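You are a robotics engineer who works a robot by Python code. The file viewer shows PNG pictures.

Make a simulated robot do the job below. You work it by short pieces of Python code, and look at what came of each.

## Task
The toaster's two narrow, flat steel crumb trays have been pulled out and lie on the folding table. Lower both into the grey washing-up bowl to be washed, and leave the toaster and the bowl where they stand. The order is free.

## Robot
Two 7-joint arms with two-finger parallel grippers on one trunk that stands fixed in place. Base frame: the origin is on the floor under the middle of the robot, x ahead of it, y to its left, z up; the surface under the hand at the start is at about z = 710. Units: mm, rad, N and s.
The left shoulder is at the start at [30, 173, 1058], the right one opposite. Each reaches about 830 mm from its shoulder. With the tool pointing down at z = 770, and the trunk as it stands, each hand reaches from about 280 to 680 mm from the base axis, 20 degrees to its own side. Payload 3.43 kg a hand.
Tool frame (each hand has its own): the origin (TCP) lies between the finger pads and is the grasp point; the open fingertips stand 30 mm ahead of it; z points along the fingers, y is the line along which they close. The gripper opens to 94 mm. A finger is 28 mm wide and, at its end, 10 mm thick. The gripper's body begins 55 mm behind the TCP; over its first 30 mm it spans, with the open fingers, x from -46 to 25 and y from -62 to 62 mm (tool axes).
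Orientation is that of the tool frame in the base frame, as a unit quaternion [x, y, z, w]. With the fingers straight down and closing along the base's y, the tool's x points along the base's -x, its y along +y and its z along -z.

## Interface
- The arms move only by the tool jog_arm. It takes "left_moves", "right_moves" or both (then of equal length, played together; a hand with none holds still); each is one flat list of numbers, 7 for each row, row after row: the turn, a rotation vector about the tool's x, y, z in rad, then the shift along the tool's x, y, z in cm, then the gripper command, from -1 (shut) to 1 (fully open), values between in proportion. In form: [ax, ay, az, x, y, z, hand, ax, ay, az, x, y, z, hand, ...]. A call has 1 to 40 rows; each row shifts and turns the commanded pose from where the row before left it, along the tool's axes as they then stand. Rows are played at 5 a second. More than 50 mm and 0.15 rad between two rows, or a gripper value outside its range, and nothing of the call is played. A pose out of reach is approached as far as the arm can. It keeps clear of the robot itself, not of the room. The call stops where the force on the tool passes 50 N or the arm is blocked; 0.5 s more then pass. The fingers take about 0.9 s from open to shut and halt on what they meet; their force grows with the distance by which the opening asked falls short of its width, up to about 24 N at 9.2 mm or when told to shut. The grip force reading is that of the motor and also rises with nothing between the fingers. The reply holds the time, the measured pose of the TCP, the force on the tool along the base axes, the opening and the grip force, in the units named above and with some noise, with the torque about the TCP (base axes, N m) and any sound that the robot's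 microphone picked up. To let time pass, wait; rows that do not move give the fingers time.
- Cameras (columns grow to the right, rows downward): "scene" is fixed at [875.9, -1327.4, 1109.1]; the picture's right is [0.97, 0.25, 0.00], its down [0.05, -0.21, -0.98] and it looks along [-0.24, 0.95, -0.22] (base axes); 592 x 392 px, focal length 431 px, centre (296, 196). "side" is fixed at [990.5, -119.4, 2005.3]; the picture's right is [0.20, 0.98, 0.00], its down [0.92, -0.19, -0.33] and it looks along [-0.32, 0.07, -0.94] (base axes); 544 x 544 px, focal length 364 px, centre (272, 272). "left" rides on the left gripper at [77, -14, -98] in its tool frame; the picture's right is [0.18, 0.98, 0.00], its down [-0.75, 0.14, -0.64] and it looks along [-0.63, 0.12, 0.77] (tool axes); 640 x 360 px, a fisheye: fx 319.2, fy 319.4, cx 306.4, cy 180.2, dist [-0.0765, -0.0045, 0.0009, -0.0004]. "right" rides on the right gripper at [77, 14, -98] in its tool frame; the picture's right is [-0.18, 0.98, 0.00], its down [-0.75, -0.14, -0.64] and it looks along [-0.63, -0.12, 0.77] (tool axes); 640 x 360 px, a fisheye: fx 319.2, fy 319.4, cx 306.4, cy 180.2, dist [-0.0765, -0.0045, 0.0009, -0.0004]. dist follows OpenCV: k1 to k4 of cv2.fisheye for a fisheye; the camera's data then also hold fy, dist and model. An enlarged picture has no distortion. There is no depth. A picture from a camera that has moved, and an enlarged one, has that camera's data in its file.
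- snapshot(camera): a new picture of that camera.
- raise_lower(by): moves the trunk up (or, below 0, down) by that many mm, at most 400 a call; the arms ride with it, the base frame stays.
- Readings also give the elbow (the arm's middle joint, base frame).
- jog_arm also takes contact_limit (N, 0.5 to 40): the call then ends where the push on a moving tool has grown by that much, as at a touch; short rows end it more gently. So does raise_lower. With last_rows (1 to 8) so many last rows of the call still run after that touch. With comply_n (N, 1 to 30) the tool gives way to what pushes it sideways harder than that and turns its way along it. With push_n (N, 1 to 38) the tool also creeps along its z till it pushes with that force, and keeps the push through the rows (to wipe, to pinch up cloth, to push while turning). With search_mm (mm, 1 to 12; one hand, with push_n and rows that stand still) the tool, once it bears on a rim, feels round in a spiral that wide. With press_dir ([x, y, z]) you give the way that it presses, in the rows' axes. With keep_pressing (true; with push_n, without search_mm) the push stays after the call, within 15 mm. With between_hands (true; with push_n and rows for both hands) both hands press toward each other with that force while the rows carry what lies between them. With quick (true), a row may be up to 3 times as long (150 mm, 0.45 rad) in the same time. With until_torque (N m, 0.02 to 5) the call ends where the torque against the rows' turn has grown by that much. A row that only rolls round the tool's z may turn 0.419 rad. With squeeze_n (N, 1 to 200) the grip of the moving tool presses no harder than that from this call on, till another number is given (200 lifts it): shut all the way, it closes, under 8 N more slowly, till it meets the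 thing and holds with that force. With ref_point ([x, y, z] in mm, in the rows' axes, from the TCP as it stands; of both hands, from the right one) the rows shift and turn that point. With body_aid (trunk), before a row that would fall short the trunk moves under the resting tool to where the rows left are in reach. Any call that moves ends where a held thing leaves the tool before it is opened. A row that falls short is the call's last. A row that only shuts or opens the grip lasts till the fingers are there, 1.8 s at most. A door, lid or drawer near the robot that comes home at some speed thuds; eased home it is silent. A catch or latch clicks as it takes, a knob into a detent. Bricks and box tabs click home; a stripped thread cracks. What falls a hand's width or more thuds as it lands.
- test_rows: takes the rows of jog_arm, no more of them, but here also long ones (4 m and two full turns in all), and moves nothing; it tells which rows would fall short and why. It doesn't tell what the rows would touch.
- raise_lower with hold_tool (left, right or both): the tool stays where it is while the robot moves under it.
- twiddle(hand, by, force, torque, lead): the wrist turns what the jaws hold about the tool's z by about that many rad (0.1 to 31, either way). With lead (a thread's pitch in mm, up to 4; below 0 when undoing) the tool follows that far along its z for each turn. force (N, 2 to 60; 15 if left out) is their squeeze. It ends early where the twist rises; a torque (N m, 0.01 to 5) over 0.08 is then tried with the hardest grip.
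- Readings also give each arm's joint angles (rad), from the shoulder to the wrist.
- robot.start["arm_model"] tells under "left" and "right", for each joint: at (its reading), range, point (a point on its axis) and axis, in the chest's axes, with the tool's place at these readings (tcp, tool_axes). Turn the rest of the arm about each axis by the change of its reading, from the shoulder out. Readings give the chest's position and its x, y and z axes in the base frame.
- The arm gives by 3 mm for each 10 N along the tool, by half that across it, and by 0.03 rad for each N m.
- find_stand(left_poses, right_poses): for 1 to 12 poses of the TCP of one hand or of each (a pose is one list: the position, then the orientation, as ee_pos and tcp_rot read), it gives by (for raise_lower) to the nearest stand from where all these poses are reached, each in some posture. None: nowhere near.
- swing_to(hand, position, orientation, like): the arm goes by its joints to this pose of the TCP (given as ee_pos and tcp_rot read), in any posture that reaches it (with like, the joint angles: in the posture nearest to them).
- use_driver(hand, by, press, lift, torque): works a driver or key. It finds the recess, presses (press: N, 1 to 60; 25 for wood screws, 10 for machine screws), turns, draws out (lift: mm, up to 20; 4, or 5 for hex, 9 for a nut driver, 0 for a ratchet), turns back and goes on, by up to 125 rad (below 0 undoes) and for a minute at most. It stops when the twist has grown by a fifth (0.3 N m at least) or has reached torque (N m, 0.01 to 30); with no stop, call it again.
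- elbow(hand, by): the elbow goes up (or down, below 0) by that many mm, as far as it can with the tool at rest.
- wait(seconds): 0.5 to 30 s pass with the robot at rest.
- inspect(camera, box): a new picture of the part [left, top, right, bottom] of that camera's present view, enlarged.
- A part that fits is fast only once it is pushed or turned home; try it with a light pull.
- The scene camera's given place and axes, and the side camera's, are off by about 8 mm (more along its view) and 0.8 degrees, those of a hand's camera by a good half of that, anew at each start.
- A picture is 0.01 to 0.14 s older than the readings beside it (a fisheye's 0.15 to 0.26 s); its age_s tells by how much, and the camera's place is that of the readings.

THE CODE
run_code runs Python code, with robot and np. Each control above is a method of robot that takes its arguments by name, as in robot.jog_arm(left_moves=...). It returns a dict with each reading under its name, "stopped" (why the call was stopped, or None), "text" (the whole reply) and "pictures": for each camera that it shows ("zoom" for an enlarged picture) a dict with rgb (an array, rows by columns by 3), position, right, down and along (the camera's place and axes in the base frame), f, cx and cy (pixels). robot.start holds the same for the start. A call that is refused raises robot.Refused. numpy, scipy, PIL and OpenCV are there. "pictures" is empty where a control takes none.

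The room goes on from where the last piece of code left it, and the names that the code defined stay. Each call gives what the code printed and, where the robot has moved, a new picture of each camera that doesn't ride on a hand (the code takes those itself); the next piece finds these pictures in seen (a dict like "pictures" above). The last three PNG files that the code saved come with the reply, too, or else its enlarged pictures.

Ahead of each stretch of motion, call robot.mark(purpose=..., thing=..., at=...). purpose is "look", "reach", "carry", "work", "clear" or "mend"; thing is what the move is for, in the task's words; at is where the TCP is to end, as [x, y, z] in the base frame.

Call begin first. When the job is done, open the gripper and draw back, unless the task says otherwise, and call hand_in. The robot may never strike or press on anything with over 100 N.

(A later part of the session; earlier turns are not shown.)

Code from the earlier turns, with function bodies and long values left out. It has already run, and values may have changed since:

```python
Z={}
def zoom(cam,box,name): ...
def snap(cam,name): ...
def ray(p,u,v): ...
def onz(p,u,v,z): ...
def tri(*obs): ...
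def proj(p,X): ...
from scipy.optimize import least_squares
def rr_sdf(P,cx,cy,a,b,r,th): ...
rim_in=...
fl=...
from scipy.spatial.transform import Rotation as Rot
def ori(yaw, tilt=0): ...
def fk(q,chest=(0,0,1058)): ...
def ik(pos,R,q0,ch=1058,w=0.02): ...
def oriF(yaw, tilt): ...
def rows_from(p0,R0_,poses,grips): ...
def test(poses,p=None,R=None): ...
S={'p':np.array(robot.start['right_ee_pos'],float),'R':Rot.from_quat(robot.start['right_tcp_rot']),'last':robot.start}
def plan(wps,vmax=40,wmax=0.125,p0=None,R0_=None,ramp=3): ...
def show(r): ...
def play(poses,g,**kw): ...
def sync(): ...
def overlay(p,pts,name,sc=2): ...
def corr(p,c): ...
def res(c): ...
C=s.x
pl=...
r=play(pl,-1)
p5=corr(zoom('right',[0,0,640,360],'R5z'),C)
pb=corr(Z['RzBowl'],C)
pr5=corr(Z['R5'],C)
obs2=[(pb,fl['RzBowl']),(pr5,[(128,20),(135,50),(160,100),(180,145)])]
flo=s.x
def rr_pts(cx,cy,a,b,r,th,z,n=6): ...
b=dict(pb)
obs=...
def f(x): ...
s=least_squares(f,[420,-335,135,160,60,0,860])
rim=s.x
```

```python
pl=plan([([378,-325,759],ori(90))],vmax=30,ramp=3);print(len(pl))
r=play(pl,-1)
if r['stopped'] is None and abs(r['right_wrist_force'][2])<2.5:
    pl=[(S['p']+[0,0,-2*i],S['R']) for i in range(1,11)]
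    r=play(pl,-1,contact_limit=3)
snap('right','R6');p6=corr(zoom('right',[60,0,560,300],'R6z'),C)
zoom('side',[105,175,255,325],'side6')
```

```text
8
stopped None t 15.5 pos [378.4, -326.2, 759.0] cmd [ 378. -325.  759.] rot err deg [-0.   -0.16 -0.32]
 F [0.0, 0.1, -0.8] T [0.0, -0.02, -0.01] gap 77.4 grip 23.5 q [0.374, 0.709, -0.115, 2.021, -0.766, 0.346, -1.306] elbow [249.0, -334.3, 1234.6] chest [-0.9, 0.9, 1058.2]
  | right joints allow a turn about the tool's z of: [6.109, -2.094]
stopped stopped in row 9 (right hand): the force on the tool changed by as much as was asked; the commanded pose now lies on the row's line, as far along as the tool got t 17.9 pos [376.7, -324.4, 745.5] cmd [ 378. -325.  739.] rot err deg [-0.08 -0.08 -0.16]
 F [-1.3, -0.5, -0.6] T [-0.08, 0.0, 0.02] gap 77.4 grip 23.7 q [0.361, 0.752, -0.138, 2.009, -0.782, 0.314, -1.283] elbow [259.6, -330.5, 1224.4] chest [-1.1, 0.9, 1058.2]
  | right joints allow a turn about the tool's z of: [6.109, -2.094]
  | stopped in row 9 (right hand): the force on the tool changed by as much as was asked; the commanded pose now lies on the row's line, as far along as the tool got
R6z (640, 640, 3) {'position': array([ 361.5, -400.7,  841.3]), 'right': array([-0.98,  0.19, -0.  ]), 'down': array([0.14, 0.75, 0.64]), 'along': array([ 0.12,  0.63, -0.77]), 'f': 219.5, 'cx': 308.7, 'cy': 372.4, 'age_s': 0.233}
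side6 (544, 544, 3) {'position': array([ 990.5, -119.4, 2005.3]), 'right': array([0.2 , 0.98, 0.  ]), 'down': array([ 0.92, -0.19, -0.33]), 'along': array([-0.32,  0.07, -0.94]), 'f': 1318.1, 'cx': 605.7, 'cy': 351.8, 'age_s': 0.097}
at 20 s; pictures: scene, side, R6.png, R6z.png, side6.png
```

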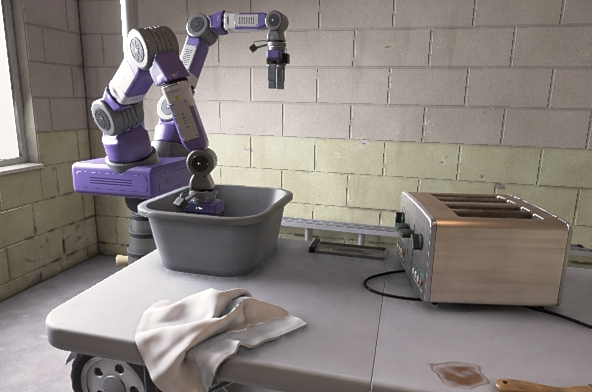

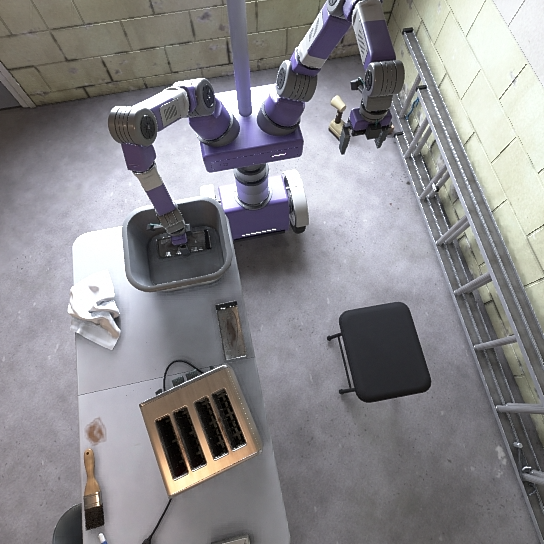

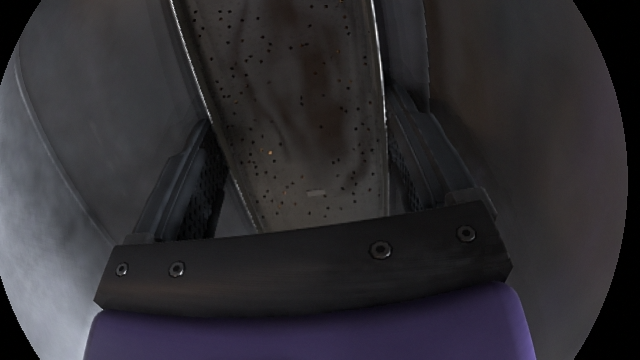

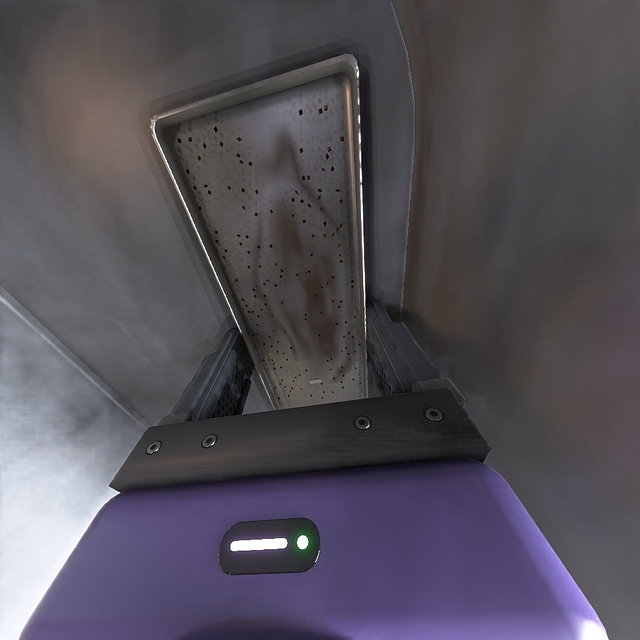

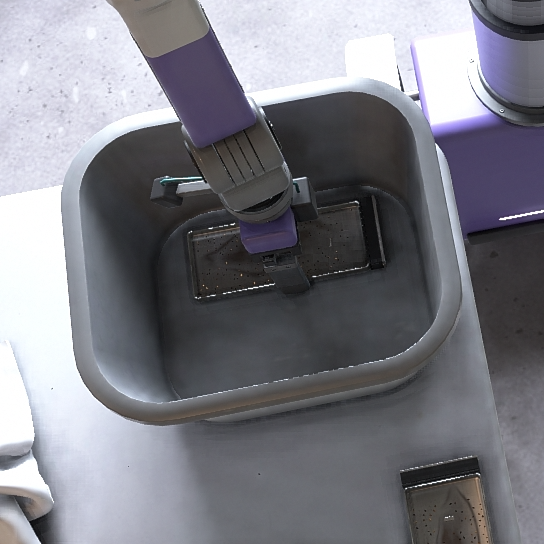

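```python
for uv in [(412,150),(403,320),(395,20),(0,297),(140,422),(70,360)]:print(onz(p6,*uv,718))
S['p']=np.array([378,-325,745.5])
robot.mark(purpose='clear',thing='crumb tray in the washing-up bowl',at=[380,-324,880])
wps=[([378,-325,790],ori(90)),([384,-323,880],ori(92)),([440,-305,940],oriF(-68,7)),([570,-255,945],oriF(-28,19)),([672,-216,895],oriF(-5,27)),([716,-205,815],oriF(0,28))]
pl=plan(wps,vmax=40,ramp=3);print(len(pl))
test(pl+[([716,-205,744],oriF(0,28))],S['p'],S['R'])
for p_,R_ in pl:print(p_,end=' ')
```

```text
[ 317.86 -400.24  718.  ]
[ 315.73 -324.8   718.  ]
[ 326.09 -431.39  718.  ]
[ 543.81 -383.69  718.  ]
[ 541.81 -266.68  718.  ]
[ 543.41 -337.93  718.  ]
20
every row is in reach
[ 378.   -325.    758.73] [ 378.  -325.   785.2] [ 378.93 -324.69  824.87] [ 381.94 -323.68  864.44] [ 389.74 -321.18  896.66] [ 408.74 -315.22  922.01] [ 431.99 -307.71  937.99] [ 452.66 -300.54  941.07] [ 473.16 -292.93  942.48] [ 494.26 -284.76  943.56] [ 516.23 -276.09  944.33] [ 539.34 -266.94  944.8 ] [ 563.87 -257.36  944.99] [ 591.7  -246.4   941.47] [ 623.8  -233.44  928.21] [ 654.8  -221.62  908.99] [ 680.95 -213.45  885.28] [ 701.19 -207.99  851.68] [ 711.51 -205.74  827.42] [ 716. -205.  815.]
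at 22 s; pictures: scene, side
```

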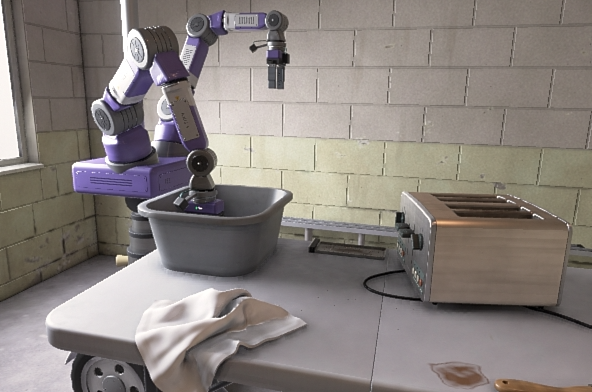

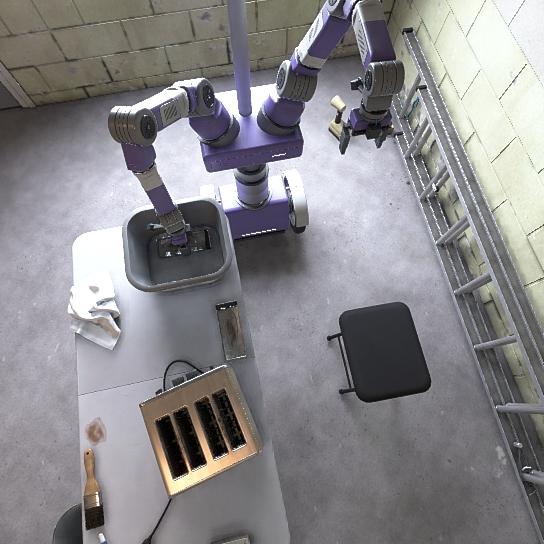

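```python
robot.mark(purpose='clear',thing='crumb tray in the washing-up bowl',at=[384,-323,885])
r=play([(S['p'],S['R'])]*2,0.9)
assert r['right_finger_gap']>85
pl=plan([([378,-325,790],ori(90)),([386,-322,885],ori(93))],vmax=42,ramp=2)
r=play(pl,[0.9]+[1]*(len(pl)-1))
assert r['stopped'] is None
p7=corr(snap('right','R7'),C)
robot.mark(purpose='reach',thing='crumb tray by the toaster',at=[716,-205,744])
pl=plan(wps[2:],vmax=42,wmax=0.135,ramp=2);print(len(pl))
r=play(pl,1)
snap('right','R8');p8=corr(zoom('right',[130,0,490,260],'R8z'),C)
```

```text
stopped None t 23.4 pos [376.8, -324.4, 745.5] cmd [ 378.  -325.   745.5] rot err deg [-0.08 -0.08 -0.16]
 F [-0.3, 1.4, -0.4] T [0.01, 0.0, 0.02] gap 89.5 grip 0.1 q [0.361, 0.752, -0.14, 2.009, -0.782, 0.312, -1.283] elbow [259.6, -330.5, 1224.4] chest [-1.0, 0.9, 1058.2]
  | right joints allow a turn about the tool's z of: [6.109, -2.094]
stopped None t 25.2 pos [384.0, -321.9, 886.4] cmd [ 386. -322.  885.] rot err deg [-0.08 -0.08  0.08]
 F [-0.6, 0.7, 0.9] T [0.0, -0.03, -0.02] gap 93.9 grip 0.1 q [0.412, 0.391, 0.077, 2.04, -0.595, 0.675, -1.504] elbow [176.0, -326.4, 1305.6] chest [-1.2, 0.8, 1058.2]
  | right joints allow a turn about the tool's z of: [5.934, -1.745]
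15
stopped None t 29.5 pos [716.6, -204.2, 814.0] cmd [ 716. -205.  815.] rot err deg [-0.08 -0.02 -0.14]
 F [1.0, -0.7, 0.5] T [0.0, -0.04, -0.04] gap 93.9 grip 0.1 q [0.232, 1.272, 0.377, 0.85, -0.995, 0.674, -2.751] elbow [343.5, -253.1, 1095.4] chest [-0.9, 1.0, 1058.2]
  | right joints allow a turn about the tool's z of: [6.283, -0.175]
R8z (640, 640, 3) {'position': array([ 737.3, -217.6,  934.5]), 'right': array([-0.17, -0.98, -0.09]), 'down': array([-0.97,  0.14,  0.21]), 'along': array([-0.2 ,  0.12, -0.97]), 'f': 400.9, 'cx': 310.5, 'cy': 420.9, 'age_s': 0.25}
at 31 s; pictures: scene, side, R7.png, R8.png, R8z.png
```

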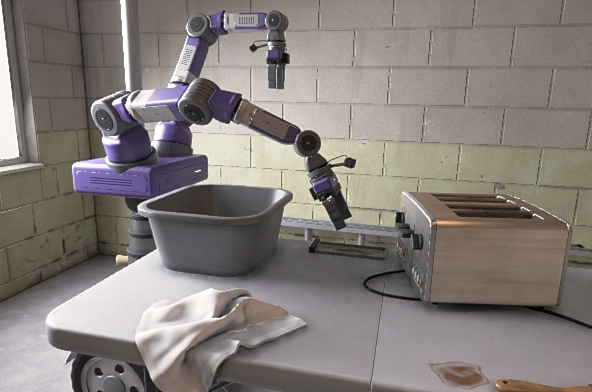

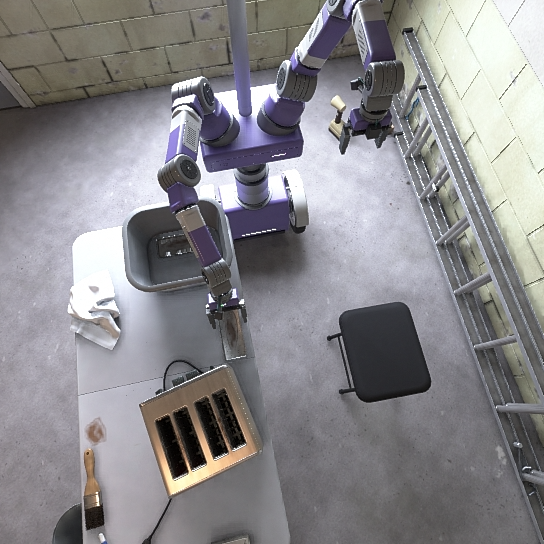

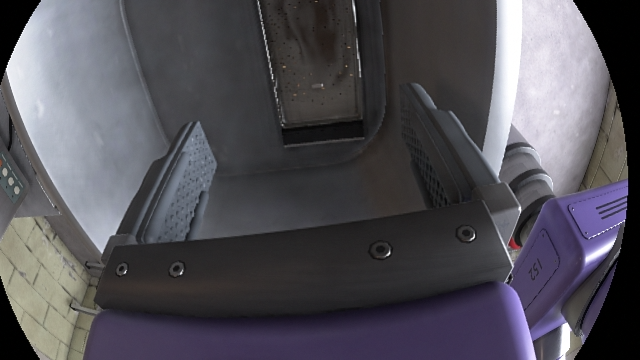

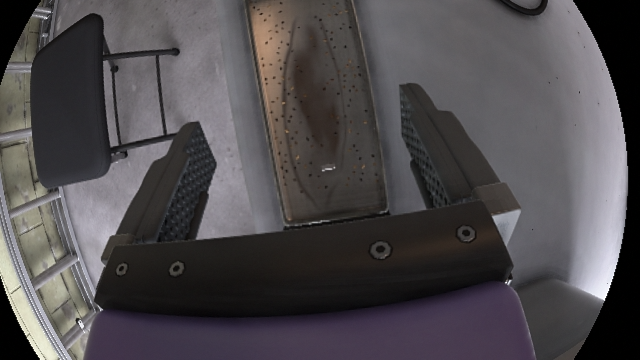

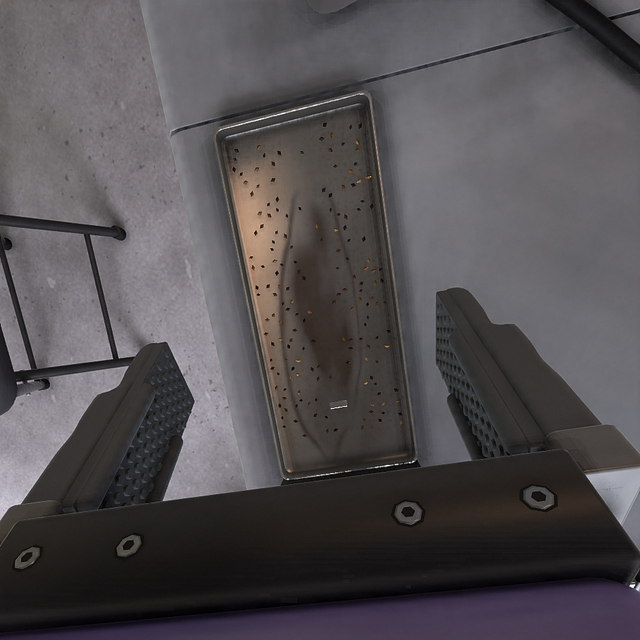

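```python
for uv in [(215,135),(247,290),(282,470),(371,98),(394,270),(417,455),(225,126),(362,91),(290,478),(410,463)]:print(uv,onz(p8,*uv,719))
print('A in bowl',[onz(p7,*uv,730) for uv in [(283,146),(364,139)]])
rimP=np.concatenate([rr_pts(429,-330,142+d,162+d,68+d,0,z,12) for d,z in [(0,858),(8,860),(16,856),(18,845)]])
def cyl_d(P,c,a,h,r):
    v=P-c;t=v@a;rad=np.linalg.norm(v-np.outer(t,a),axis=1)
    return np.min(np.hypot(np.maximum(np.abs(t)-h,0),np.maximum(rad-r,0)))
def clear(q,ch=1058):
    p,R,pts=fk(q,(-1,1,ch));w=pts[5]
    q2=q.copy();q2[5]+=1e-3;ax=Rot.from_matrix(fk(q2,(-1,1,ch))[1]@R.T).as_rotvec();ax/=np.linalg.norm(ax)
    fa=(w-pts[4]);L=np.linalg.norm(fa);fa/=L
    return dict(wrist=cyl_d(rimP,w,ax,42,37),fore=cyl_d(rimP,w-fa*130,fa,130,42),neck=cyl_d(rimP,p-R[:,2]*140,R[:,2],45,42))
q=np.array(S['last']['right_joint angles'])
for x,t in [(716,28),(720,28),(724,30),(716,26)]:
    qq,e=ik(np.array([x,-205,743]),oriF(0,t),q);print(x,t,qq,round(e,2),clear(qq))
zoom('scene',[230,110,430,290],'sc8')
```

```text
(215, 135) [ 837.01 -170.09  719.  ]
(247, 290) [ 763.82 -171.14  719.  ]
(282, 470) [ 664.69 -171.34  719.  ]
(371, 98) [ 836.62 -245.67  719.  ]
(394, 270) [ 759.92 -246.49  719.  ]
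(417, 455) [ 662.84 -246.61  719.  ]
(225, 126) [ 839.75 -175.75  719.  ]
(362, 91) [ 840.29 -242.02  719.  ]
(290, 478) [ 659.36 -175.02  719.  ]
(410, 463) [ 658.84 -242.36  719.  ]
A in bowl [array([ 417.97, -230.62,  730.  ]), array([ 340.43, -229.04,  730.  ])]
716 28 [ 0.25  1.44  0.37  0.72 -1.01  0.61 -2.79] 0.0 {'wrist': np.float64(36.85987708067411), 'fore': np.float64(35.002938045594135), 'neck': np.float64(21.52152540027779)}
720 28 [ 0.25  1.47  0.38  0.66 -1.    0.63 -2.83] 0.0 {'wrist': np.float64(39.9060008089257), 'fore': np.float64(36.73269164639572), 'neck': np.float64(25.02433961465698)}
724 30 [ 0.25  1.46  0.37  0.68 -1.02  0.58 -2.8 ] 0.0 {'wrist': np.float64(34.78890166270243), 'fore': np.float64(32.71570270964679), 'neck': np.float64(22.765774973911732)}
716 26 [ 0.24  1.47  0.4   0.64 -0.98  0.68 -2.86] 0.0 {'wrist': np.float64(44.49615703547589), 'fore': np.float64(40.40530699368816), 'neck': np.float64(27.073555490614964)}
sc8 (392, 592, 3) {'position': array([  875.9, -1327.4,  1109.1]), 'right': array([0.97, 0.25, 0.  ]), 'down': array([ 0.05, -0.21, -0.98]), 'along': array([-0.24,  0.95, -0.22]), 'f': 938.1, 'cx': 222.0, 'cy': 187.3, 'age_s': 0.089}
at 36 s; pictures: sc8.png
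```

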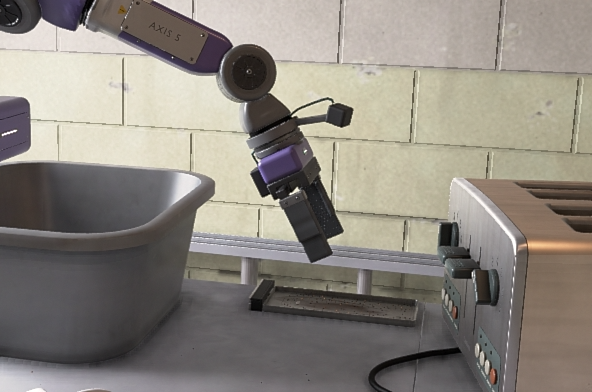

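```python
robot.mark(purpose='reach',thing='crumb tray by the toaster',at=[720,-209,744])
pl=plan([([720,-209,756],oriF(0.4,28))],vmax=25,ramp=2);print(len(pl))
r=play(pl,1)
print(clear(np.array(r['right_joint angles']),r['chest position'][2]))
p9=corr(zoom('right',[130,0,490,260],'R9z'),C)
overlay(p9,[[x,y+(x-760)*0.006,719] for y in (-170.8,-246.4) for x in range(660,841,15)],'ov.png',1)
zoom('scene',[250,150,430,280],'sc9')
```

```text
4
stopped None t 37.8 pos [720.5, -207.3, 754.0] cmd [ 720. -209.  756.] rot err deg [-0.03 -0.02 -0.29]
 F [-0.1, 0.6, 0.4] T [-0.03, -0.02, 0.03] gap 93.9 grip 0.0 q [0.248, 1.44, 0.387, 0.679, -0.986, 0.642, -2.838] elbow [344.3, -240.4, 1046.3] chest [-1.0, 0.9, 1058.2]
  | right joints allow a turn about the tool's z of: [6.283, -0.175]
{'wrist': np.float64(49.251619782181095), 'fore': np.float64(46.81813274042261), 'neck': np.float64(30.407250522310903)}
R9z (640, 640, 3) {'position': array([ 743.4, -221.8,  876.1]), 'right': array([-0.16, -0.98, -0.09]), 'down': array([-0.97,  0.14,  0.21]), 'along': array([-0.2 ,  0.12, -0.97]), 'f': 400.9, 'cx': 310.5, 'cy': 420.9, 'age_s': 0.255}
sc9 (392, 592, 3) {'position': array([  875.9, -1327.4,  1109.1]), 'right': array([0.97, 0.25, 0.  ]), 'down': array([ 0.05, -0.21, -0.98]), 'along': array([-0.24,  0.95, -0.22]), 'f': 1298.9, 'cx': 163.3, 'cy': 138.7, 'age_s': 0.088}
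at 40 s; pictures: scene, side, R9z.png, ov.png, sc9.png
```

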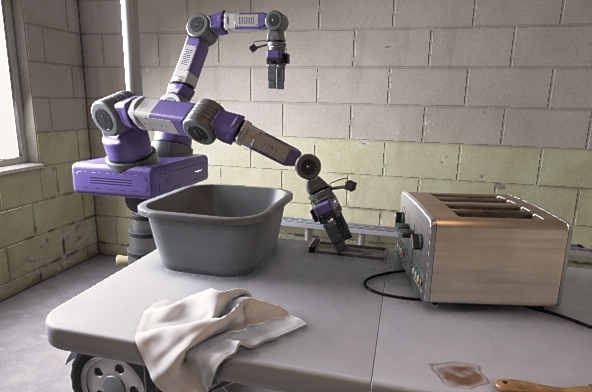

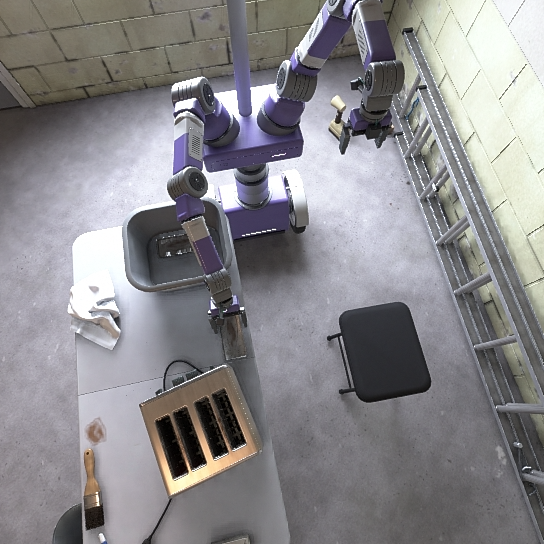

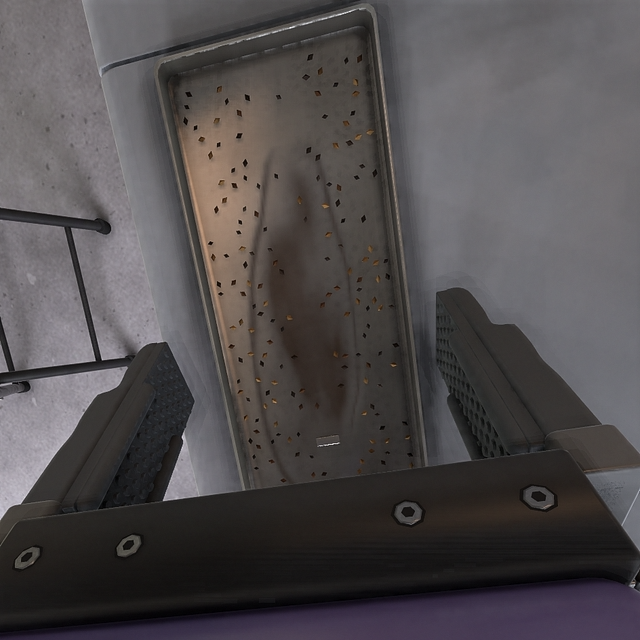

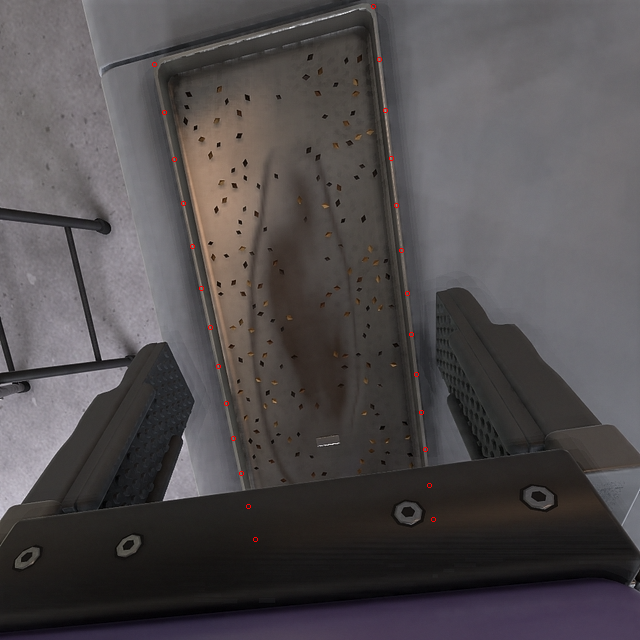

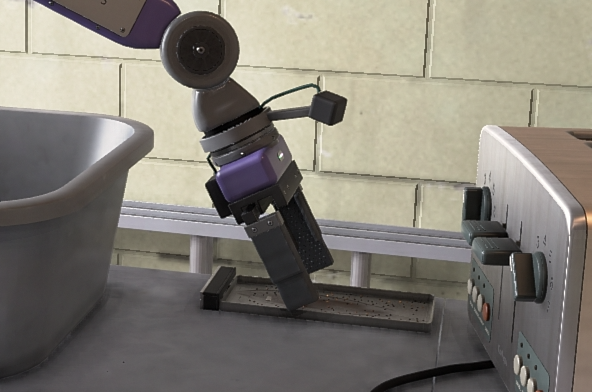

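```python
pl=[(S['p']+[0,-0.1*i,-1.8*i],S['R']) for i in range(1,11)]
r=play(pl,1,contact_limit=2.5)
z=r['right_ee_pos'][2]
assert r['stopped'] and 740<z<746
S['p']=np.array([720,-209.7,z])
r=play([(S['p']+[0,0,0.5],S['R'])]*4,[0.75,0.5,-1,-1])
p10=corr(zoom('right',[130,0,490,260],'R10z'),C)
zoom('scene',[290,200,410,280],'sc10')
```

```text
stopped stopped in row 10 (right hand): the force on the tool changed by as much as was asked; the commanded pose now lies on the row's line, as far along as the tool got t 46.9 pos [721.1, -208.0, 742.6] cmd [ 720. -210.  738.] rot err deg [-0.03 -0.02 -0.29]
 F [-1.3, 0.3, 0.0] T [-0.06, -0.02, 0.0] gap 93.9 grip 0.0 q [0.25, 1.47, 0.386, 0.648, -0.984, 0.635, -2.85] elbow [348.6, -234.5, 1034.4] chest [-1.1, 0.9, 1058.2]
  | right joints allow a turn about the tool's z of: [6.283, -0.175]
  | stopped in row 10 (right hand): the force on the tool changed by as much as was asked; the commanded pose now lies on the row's line, as far along as the tool got
stopped None t 48.9 pos [720.7, -208.7, 742.8] cmd [ 720.  -209.7  743.1] rot err deg [-0.03 -0.02 -0.29]
 F [-0.7, -0.2, 0.2] T [0.0, -0.01, -0.03] gap 77.6 grip 23.9 q [0.251, 1.461, 0.38, 0.667, -0.986, 0.628, -2.84] elbow [349.2, -239.3, 1037.1] chest [-0.9, 0.9, 1058.2]
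  | right joints allow a turn about the tool's z of: [6.283, -0.175]
R10z (640, 640, 3) {'position': array([ 741.5, -222.1,  865.2]), 'right': array([-0.16, -0.98, -0.09]), 'down': array([-0.97,  0.14,  0.21]), 'along': array([-0.2 ,  0.12, -0.97]), 'f': 400.9, 'cx': 310.5, 'cy': 420.9, 'age_s': 0.237}
sc10 (392, 592, 3) {'position': array([  875.9, -1327.4,  1109.1]), 'right': array([0.97, 0.25, 0.  ]), 'down': array([ 0.05, -0.21, -0.98]), 'along': array([-0.24,  0.95, -0.22]), 'f': 2110.7, 'cx': 31.4, 'cy': -19.6, 'age_s': 0.103}
at 51 s; pictures: scene, side, R10z.png, sc10.png
```

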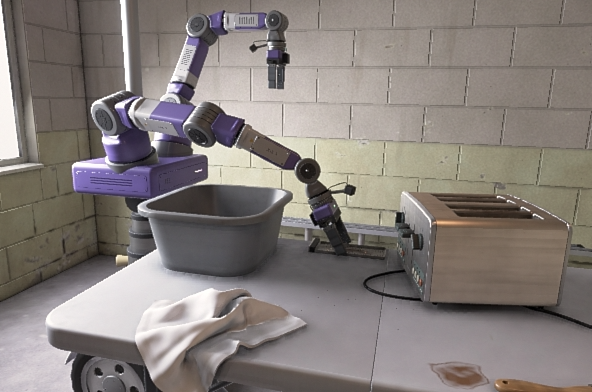

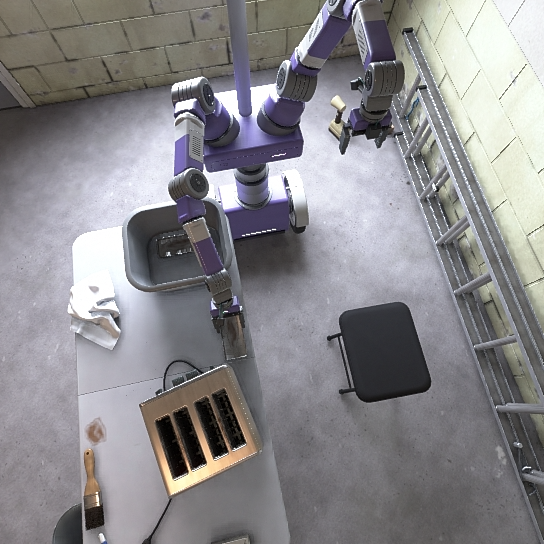

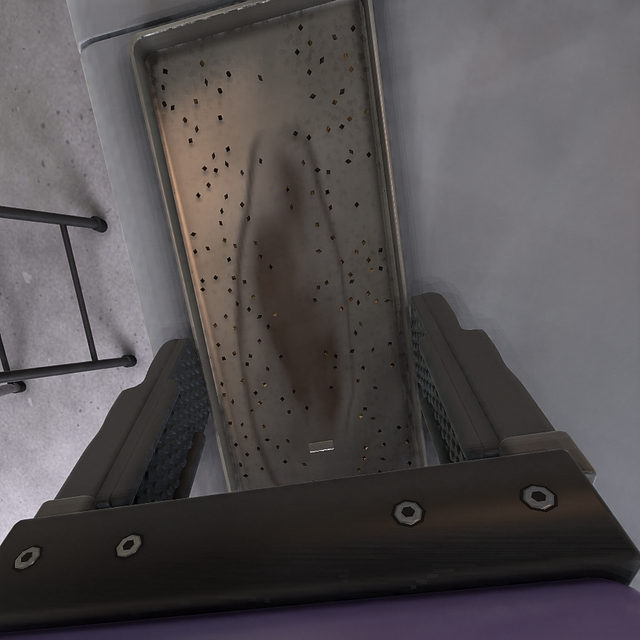

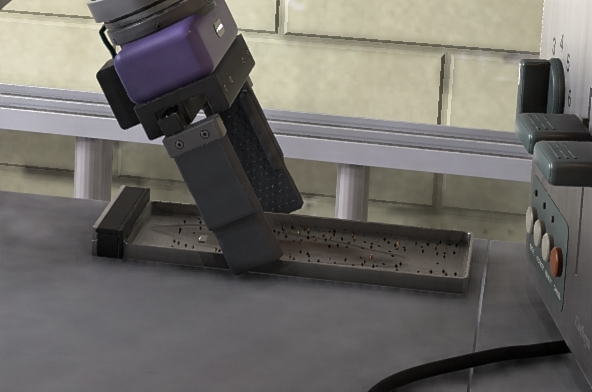

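```python
T=28
wB=[([700,-213,918],oriF(-4,T)),([640,-238,942],oriF(-30,T)),([545,-280,940],oriF(-65,T)),([478,-312,912],oriF(-90,T))]
lift=plan([([717,-208,800],oriF(0.2,T)),([712,-209,870],oriF(0,T))],vmax=28,ramp=3)
car=plan(wB,vmax=36,wmax=0.11,p0=lift[-1][0],R0_=lift[-1][1],ramp=3)
low=[([478,-312,z],oriF(-90,T)) for z in (870,830,790,747)]
print(len(lift),len(car))
test(lift+car+low,S['p'],S['R'])
q=np.array(S['last']['right_joint angles'])
for p_,R_ in lift+car+low:
    q,e=ik(np.array(p_),R_,q);print(np.array(p_),q,round(e,1),{k:round(float(v)) for k,v in clear(q).items()})
robot.mark(purpose='carry',thing='second crumb tray into the washing-up bowl',at=[478,-312,747])
r=play(lift,-1)
p11=corr(zoom('right',[130,0,490,260],'R11z'),C)
zoom('scene',[250,120,430,260],'sc11')
```

```text
7 18
every row is in reach
[ 719.61 -209.29  751.56] [ 0.25  1.44  0.38  0.69 -0.99  0.63 -2.84] 0.0 {'wrist': 46, 'fore': 44, 'neck': 28}
[ 718.77 -208.6   768.49] [ 0.25  1.39  0.37  0.74 -0.99  0.64 -2.81] 0.0 {'wrist': 60, 'fore': 59, 'neck': 35}
[ 717.36 -208.03  793.88] [ 0.24  1.32  0.37  0.81 -0.99  0.65 -2.78] 0.0 {'wrist': 81, 'fore': 81, 'neck': 45}
[ 715.78 -208.04  819.27] [ 0.24  1.26  0.38  0.86 -0.98  0.68 -2.77] 0.0 {'wrist': 104, 'fore': 105, 'neck': 56}
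[ 713.98 -208.3   844.65] [ 0.23  1.2   0.39  0.9  -0.97  0.7  -2.76] 0.0 {'wrist': 128, 'fore': 129, 'neck': 71}
[ 712.68 -208.71  861.55] [ 0.23  1.17  0.39  0.91 -0.96  0.73 -2.76] 0.0 {'wrist': 144, 'fore': 146, 'neck': 83}
[ 712. -209.  870.] [ 0.23  1.15  0.4   0.92 -0.96  0.74 -2.76] 0.0 {'wrist': 152, 'fore': 154, 'neck': 90}
[ 710.08 -209.58  881.1 ] [ 0.22  1.12  0.39  0.94 -0.96  0.75 -2.75] 0.0 {'wrist': 162, 'fore': 164, 'neck': 99}
[ 705.66 -211.03  903.16] [ 0.21  1.07  0.39  0.98 -0.95  0.77 -2.71] 0.0 {'wrist': 183, 'fore': 186, 'neck': 117}
[ 694.47 -215.05  923.25] [ 0.19  1.    0.35  1.05 -0.96  0.78 -2.58] 0.0 {'wrist': 200, 'fore': 205, 'neck': 133}
[ 682.05 -220.03  931.56] [ 0.16  0.94  0.3   1.13 -0.98  0.78 -2.42] 0.0 {'wrist': 205, 'fore': 214, 'neck': 138}
[ 667.93 -225.99  937.52] [ 0.13  0.89  0.25  1.21 -1.    0.78 -2.27] 0.0 {'wrist': 209, 'fore': 220, 'neck': 143}
[ 652.97 -232.42  941.02] [ 0.11  0.84  0.2   1.28 -1.02  0.79 -2.13] 0.0 {'wrist': 211, 'fore': 225, 'neck': 145}
[ 638.05 -238.84  942.  ] [ 0.08  0.81  0.15  1.34 -1.04  0.8  -1.99] 0.0 {'wrist': 212, 'fore': 227, 'neck': 146}
[ 622.79 -245.4   941.93] [ 0.05  0.78  0.11  1.4  -1.05  0.81 -1.86] 0.0 {'wrist': 211, 'fore': 228, 'neck': 146}
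[ 606.86 -252.32  941.74] [ 0.03  0.75  0.08  1.46 -1.06  0.83 -1.74] 0.0 {'wrist': 211, 'fore': 229, 'neck': 147}
[ 590.51 -259.5   941.44] [ 0.01  0.72  0.04  1.51 -1.06  0.85 -1.62] 0.0 {'wrist': 210, 'fore': 230, 'neck': 147}
[ 574.   -266.85  941.02] [-0.01  0.7   0.01  1.55 -1.06  0.88 -1.52] 0.0 {'wrist': 210, 'fore': 230, 'neck': 148}
[ 557.57 -274.25  940.49] [-0.02  0.68 -0.01  1.59 -1.06  0.9  -1.42] 0.0 {'wrist': 210, 'fore': 230, 'neck': 149}
[ 541.46 -281.63  939.74] [-0.03  0.66 -0.03  1.63 -1.04  0.93 -1.32] 0.0 {'wrist': 209, 'fore': 231, 'neck': 150}
[ 525.53 -289.07  936.23] [-0.04  0.64 -0.06  1.66 -1.03  0.95 -1.23] 0.0 {'wrist': 206, 'fore': 228, 'neck': 148}
[ 509.65 -296.62  929.69] [-0.04  0.64 -0.08  1.7  -1.02  0.96 -1.14] 0.0 {'wrist': 201, 'fore': 224, 'neck': 144}
[ 493.8  -304.26  921.24] [-0.04  0.63 -0.1   1.73 -1.    0.97 -1.05] 0.0 {'wrist': 193, 'fore': 217, 'neck': 138}
[ 483.26 -309.41  915.1 ] [-0.04  0.63 -0.12  1.75 -0.99  0.97 -0.99] 0.0 {'wrist': 188, 'fore': 213, 'neck': 135}
[ 478. -312.  912.] [-0.03  0.63 -0.13  1.75 -0.98  0.98 -0.97] 0.0 {'wrist': 186, 'fore': 211, 'neck': 133}
[ 478 -312  870] [-0.02  0.72 -0.15  1.76 -1.03  0.9  -0.89] 0.0 {'wrist': 145, 'fore': 173, 'neck': 98}
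[ 478 -312  830] [-0.01  0.81 -0.18  1.75 -1.08  0.83 -0.82] 0.0 {'wrist': 107, 'fore': 137, 'neck': 71}
[ 478 -312  790] [ 0.01  0.91 -0.2   1.72 -1.12  0.77 -0.75] 0.0 {'wrist': 69, 'fore': 101, 'neck': 52}
[ 478 -312  747] [ 0.02  1.02 -0.22  1.67 -1.16  0.71 -0.69] 0.0 {'wrist': 30, 'fore': 62, 'neck': 32}
stopped None t 57.6 pos [711.6, -208.6, 870.4] cmd [ 712. -209.  870.] rot err deg [ 0.03 -0.02  0.36]
 F [-0.7, -0.4, -1.6] T [0.0, 0.03, 0.01] gap 77.6 grip 24.0 q [0.223, 1.145, 0.387, 0.93, -0.951, 0.731, -2.766] elbow [333.8, -259.6, 1133.3] chest [-1.0, 0.9, 1058.2]
  | right joints allow a turn about the tool's z of: [6.283, -0.349]
R11z (640, 640, 3) {'position': array([ 733.6, -221.2,  990.6]), 'right': array([-0.16, -0.98, -0.09]), 'down': array([-0.97,  0.14,  0.21]), 'along': array([-0.2 ,  0.12, -0.97]), 'f': 400.9, 'cx': 310.5, 'cy': 420.9, 'age_s': 0.234}
sc11 (392, 592, 3) {'position': array([  875.9, -1327.4,  1109.1]), 'right': array([0.97, 0.25, 0.  ]), 'down': array([ 0.05, -0.21, -0.98]), 'along': array([-0.24,  0.95, -0.22]), 'f': 1206.1, 'cx': 172.8, 'cy': 212.8, 'age_s': 0.1}
at 59 s; pictures: scene, side, R11z.png, sc11.png
```

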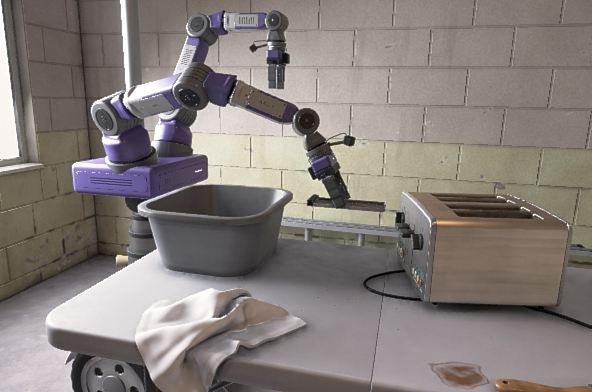

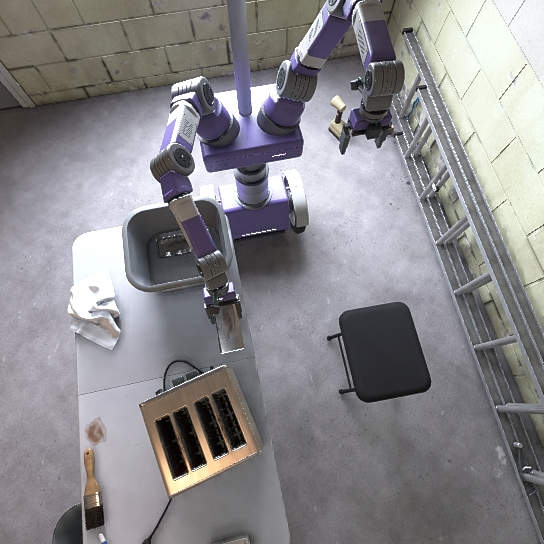

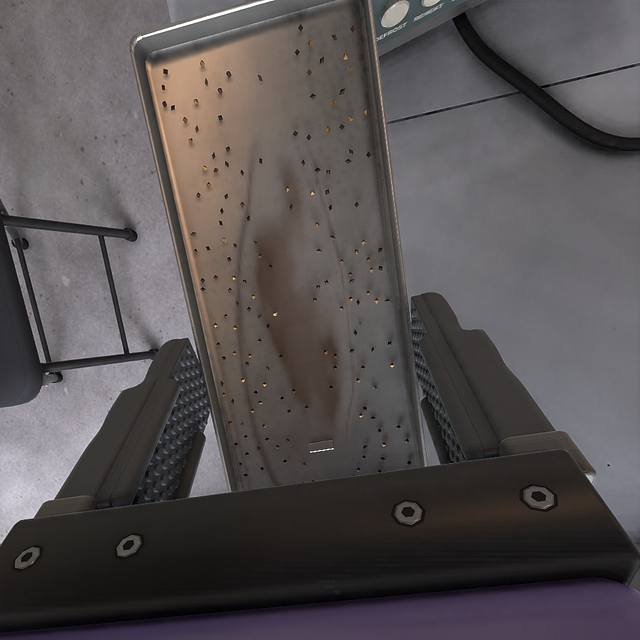

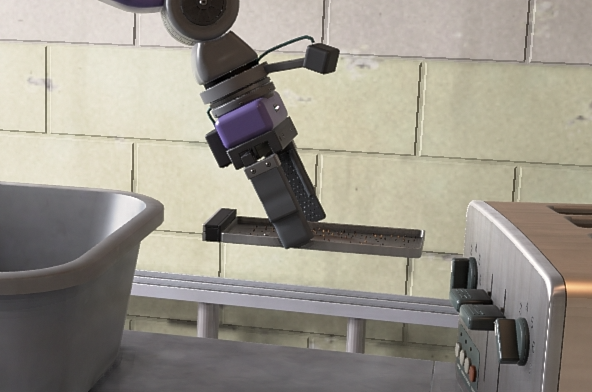

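```python
r=play(car,-1)
snap('right','R12');p12=corr(zoom('right',[60,0,560,300],'R12z'),C)
pts=np.r_[rr_pts(429.5,-330,113.5,134,62,0,718),[[x,y,724] for x in (340.5,416.5) for y in range(-428,-228,20)]]
b=dict(p12);b['rgb']=(255*(p12['rgb']/255.)**0.7).astype(np.uint8)
overlay(b,pts,'ov.png',2)
zoom('side',[105,175,255,325],'side12')
```

```text
stopped None t 68.1 pos [478.5, -312.8, 912.1] cmd [ 478. -312.  912.] rot err deg [-0.07  0.08 -0.02]
 F [0.4, 0.7, -0.9] T [0.03, -0.03, 0.01] gap 77.6 grip 23.9 q [-0.037, 0.634, -0.131, 1.752, -0.979, 0.976, -0.969] elbow [249.4, -252.6, 1283.4] chest [-0.6, 0.3, 1058.4]
  | right joints allow a turn about the tool's z of: [5.585, -2.094]
R12z (640, 640, 3) {'position': array([ 464.2, -333.9, 1035. ]), 'right': array([-0.98,  0.16, -0.09]), 'down': array([0.14, 0.97, 0.21]), 'along': array([ 0.12,  0.2 , -0.97]), 'f': 219.5, 'cx': 308.7, 'cy': 372.4, 'age_s': 0.231}
side12 (544, 544, 3) {'position': array([ 990.5, -119.4, 2005.3]), 'right': array([0.2 , 0.98, 0.  ]), 'down': array([ 0.92, -0.19, -0.33]), 'along': array([-0.32,  0.07, -0.94]), 'f': 1318.1, 'cx': 605.7, 'cy': 351.8, 'age_s': 0.082}
at 72 s; pictures: scene, side, R12z.png, ov.png, side12.png
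```

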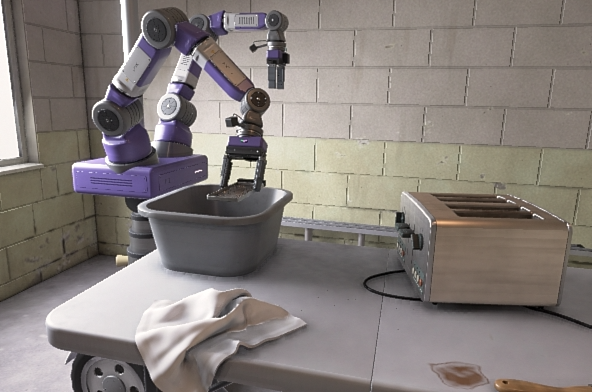

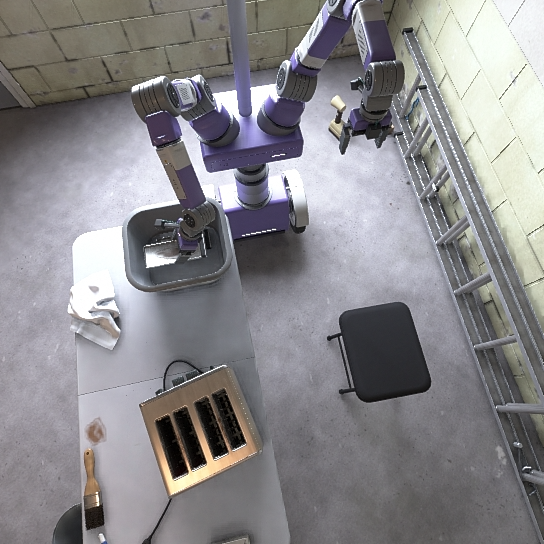

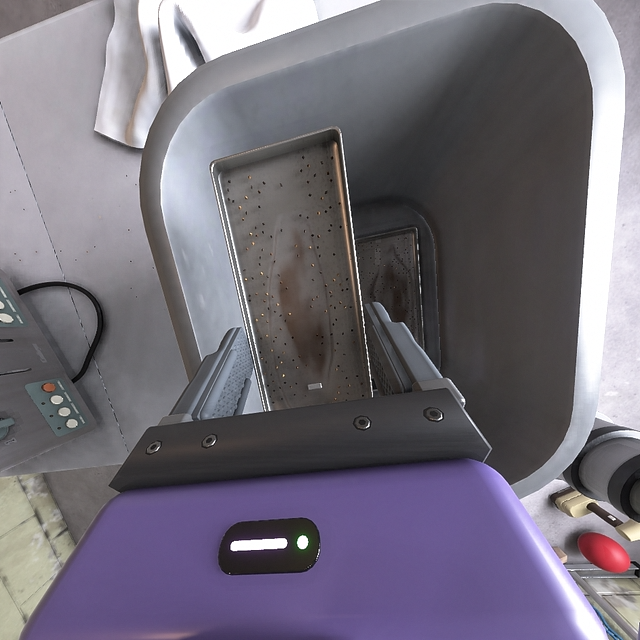

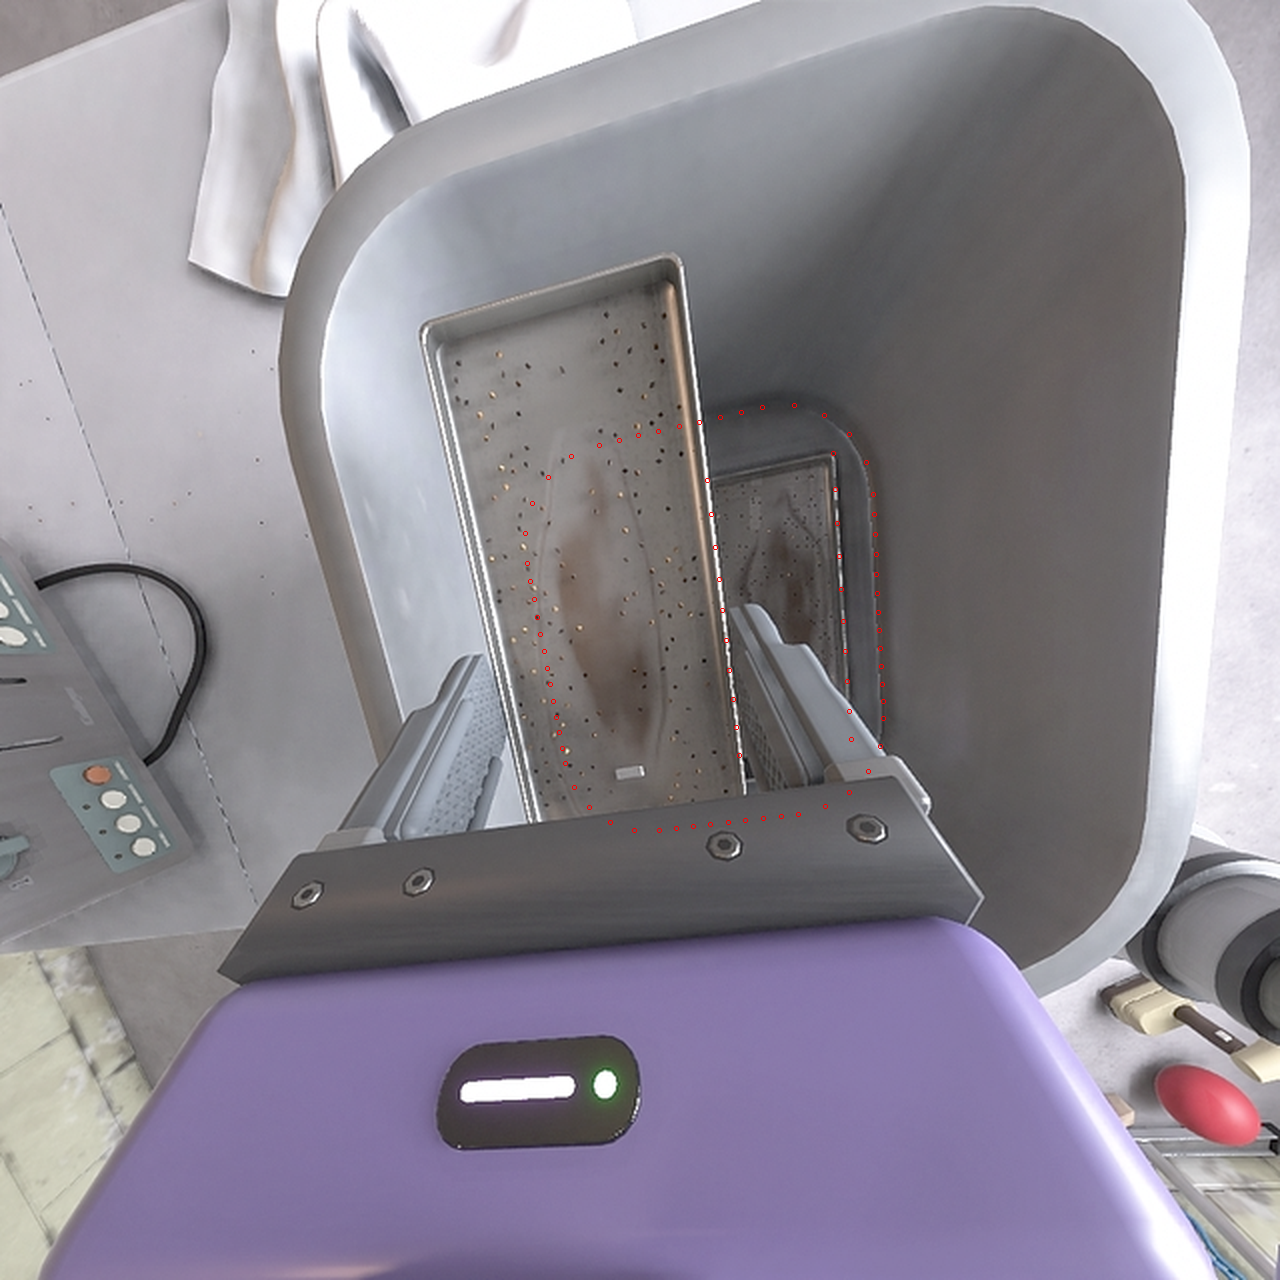

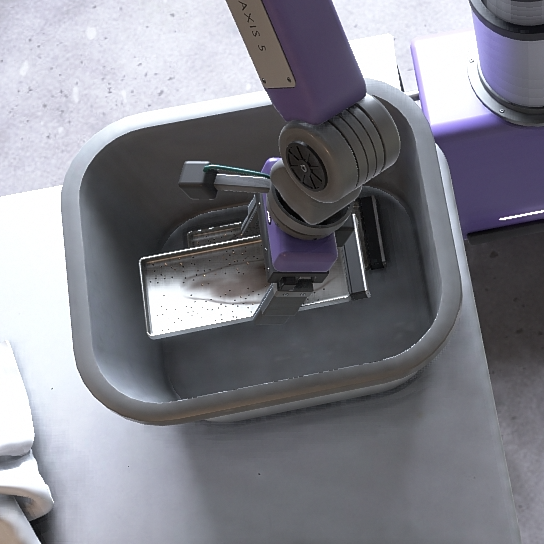

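```python
pl=plan([([478,-312,759],oriF(-90,T))],vmax=28,ramp=3)
r=play(pl,-1)
if r['stopped'] is None and abs(r['right_wrist_force'][2])<2.5:
    pl=[(S['p']+[0,0,-2*i],S['R']) for i in range(1,10)]
    r=play(pl,-1,contact_limit=3)
print(clear(np.array(r['right_joint angles']),r['chest position'][2]))
p13=corr(zoom('right',[60,0,560,300],'R13z'),C)
zoom('side',[105,175,255,325],'side13')
```

```text
stopped None t 78.2 pos [478.9, -313.2, 759.7] cmd [ 478. -312.  759.] rot err deg [ 0.01 -0.   -0.  ]
 F [-1.0, 0.3, -1.0] T [0.04, 0.0, 0.0] gap 77.6 grip 23.9 q [0.014, 0.988, -0.225, 1.684, -1.14, 0.719, -0.721] elbow [317.6, -234.5, 1190.5] chest [-0.6, 0.3, 1058.4]
  | right joints allow a turn about the tool's z of: [5.411, -2.269]
stopped stopped in row 8 (right hand): the force on the tool changed by as much as was asked; the commanded pose now lies on the row's line, as far along as the tool got t 80.7 pos [477.7, -312.2, 747.9] cmd [ 478. -312.  741.] rot err deg [ 0.01 -0.   -0.  ]
 F [0.1, 0.8, 0.6] T [-0.04, -0.04, 0.02] gap 77.6 grip 23.8 q [0.016, 1.019, -0.236, 1.676, -1.154, 0.7, -0.696] elbow [322.6, -237.7, 1184.7] chest [-0.8, 0.4, 1058.4]
  | right joints allow a turn about the tool's z of: [5.411, -2.269]
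  | stopped in row 8 (right hand): the force on the tool changed by as much as was asked; the commanded pose now lies on the row's line, as far along as the tool got
{'wrist': np.float64(32.00090776715263), 'fore': np.float64(63.45592790082408), 'neck': np.float64(34.10797660228063)}
R13z (640, 640, 3) {'position': array([ 465.1, -335.3,  870.7]), 'right': array([-0.98,  0.16, -0.09]), 'down': array([0.14, 0.97, 0.21]), 'along': array([ 0.12,  0.2 , -0.97]), 'f': 219.5, 'cx': 308.7, 'cy': 372.4, 'age_s': 0.24}
side13 (544, 544, 3) {'position': array([ 990.5, -119.4, 2005.3]), 'right': array([0.2 , 0.98, 0.  ]), 'down': array([ 0.92, -0.19, -0.33]), 'along': array([-0.32,  0.07, -0.94]), 'f': 1318.1, 'cx': 605.7, 'cy': 351.8, 'age_s': 0.094}
at 83 s; pictures: scene, side, R13z.png, side13.png
```

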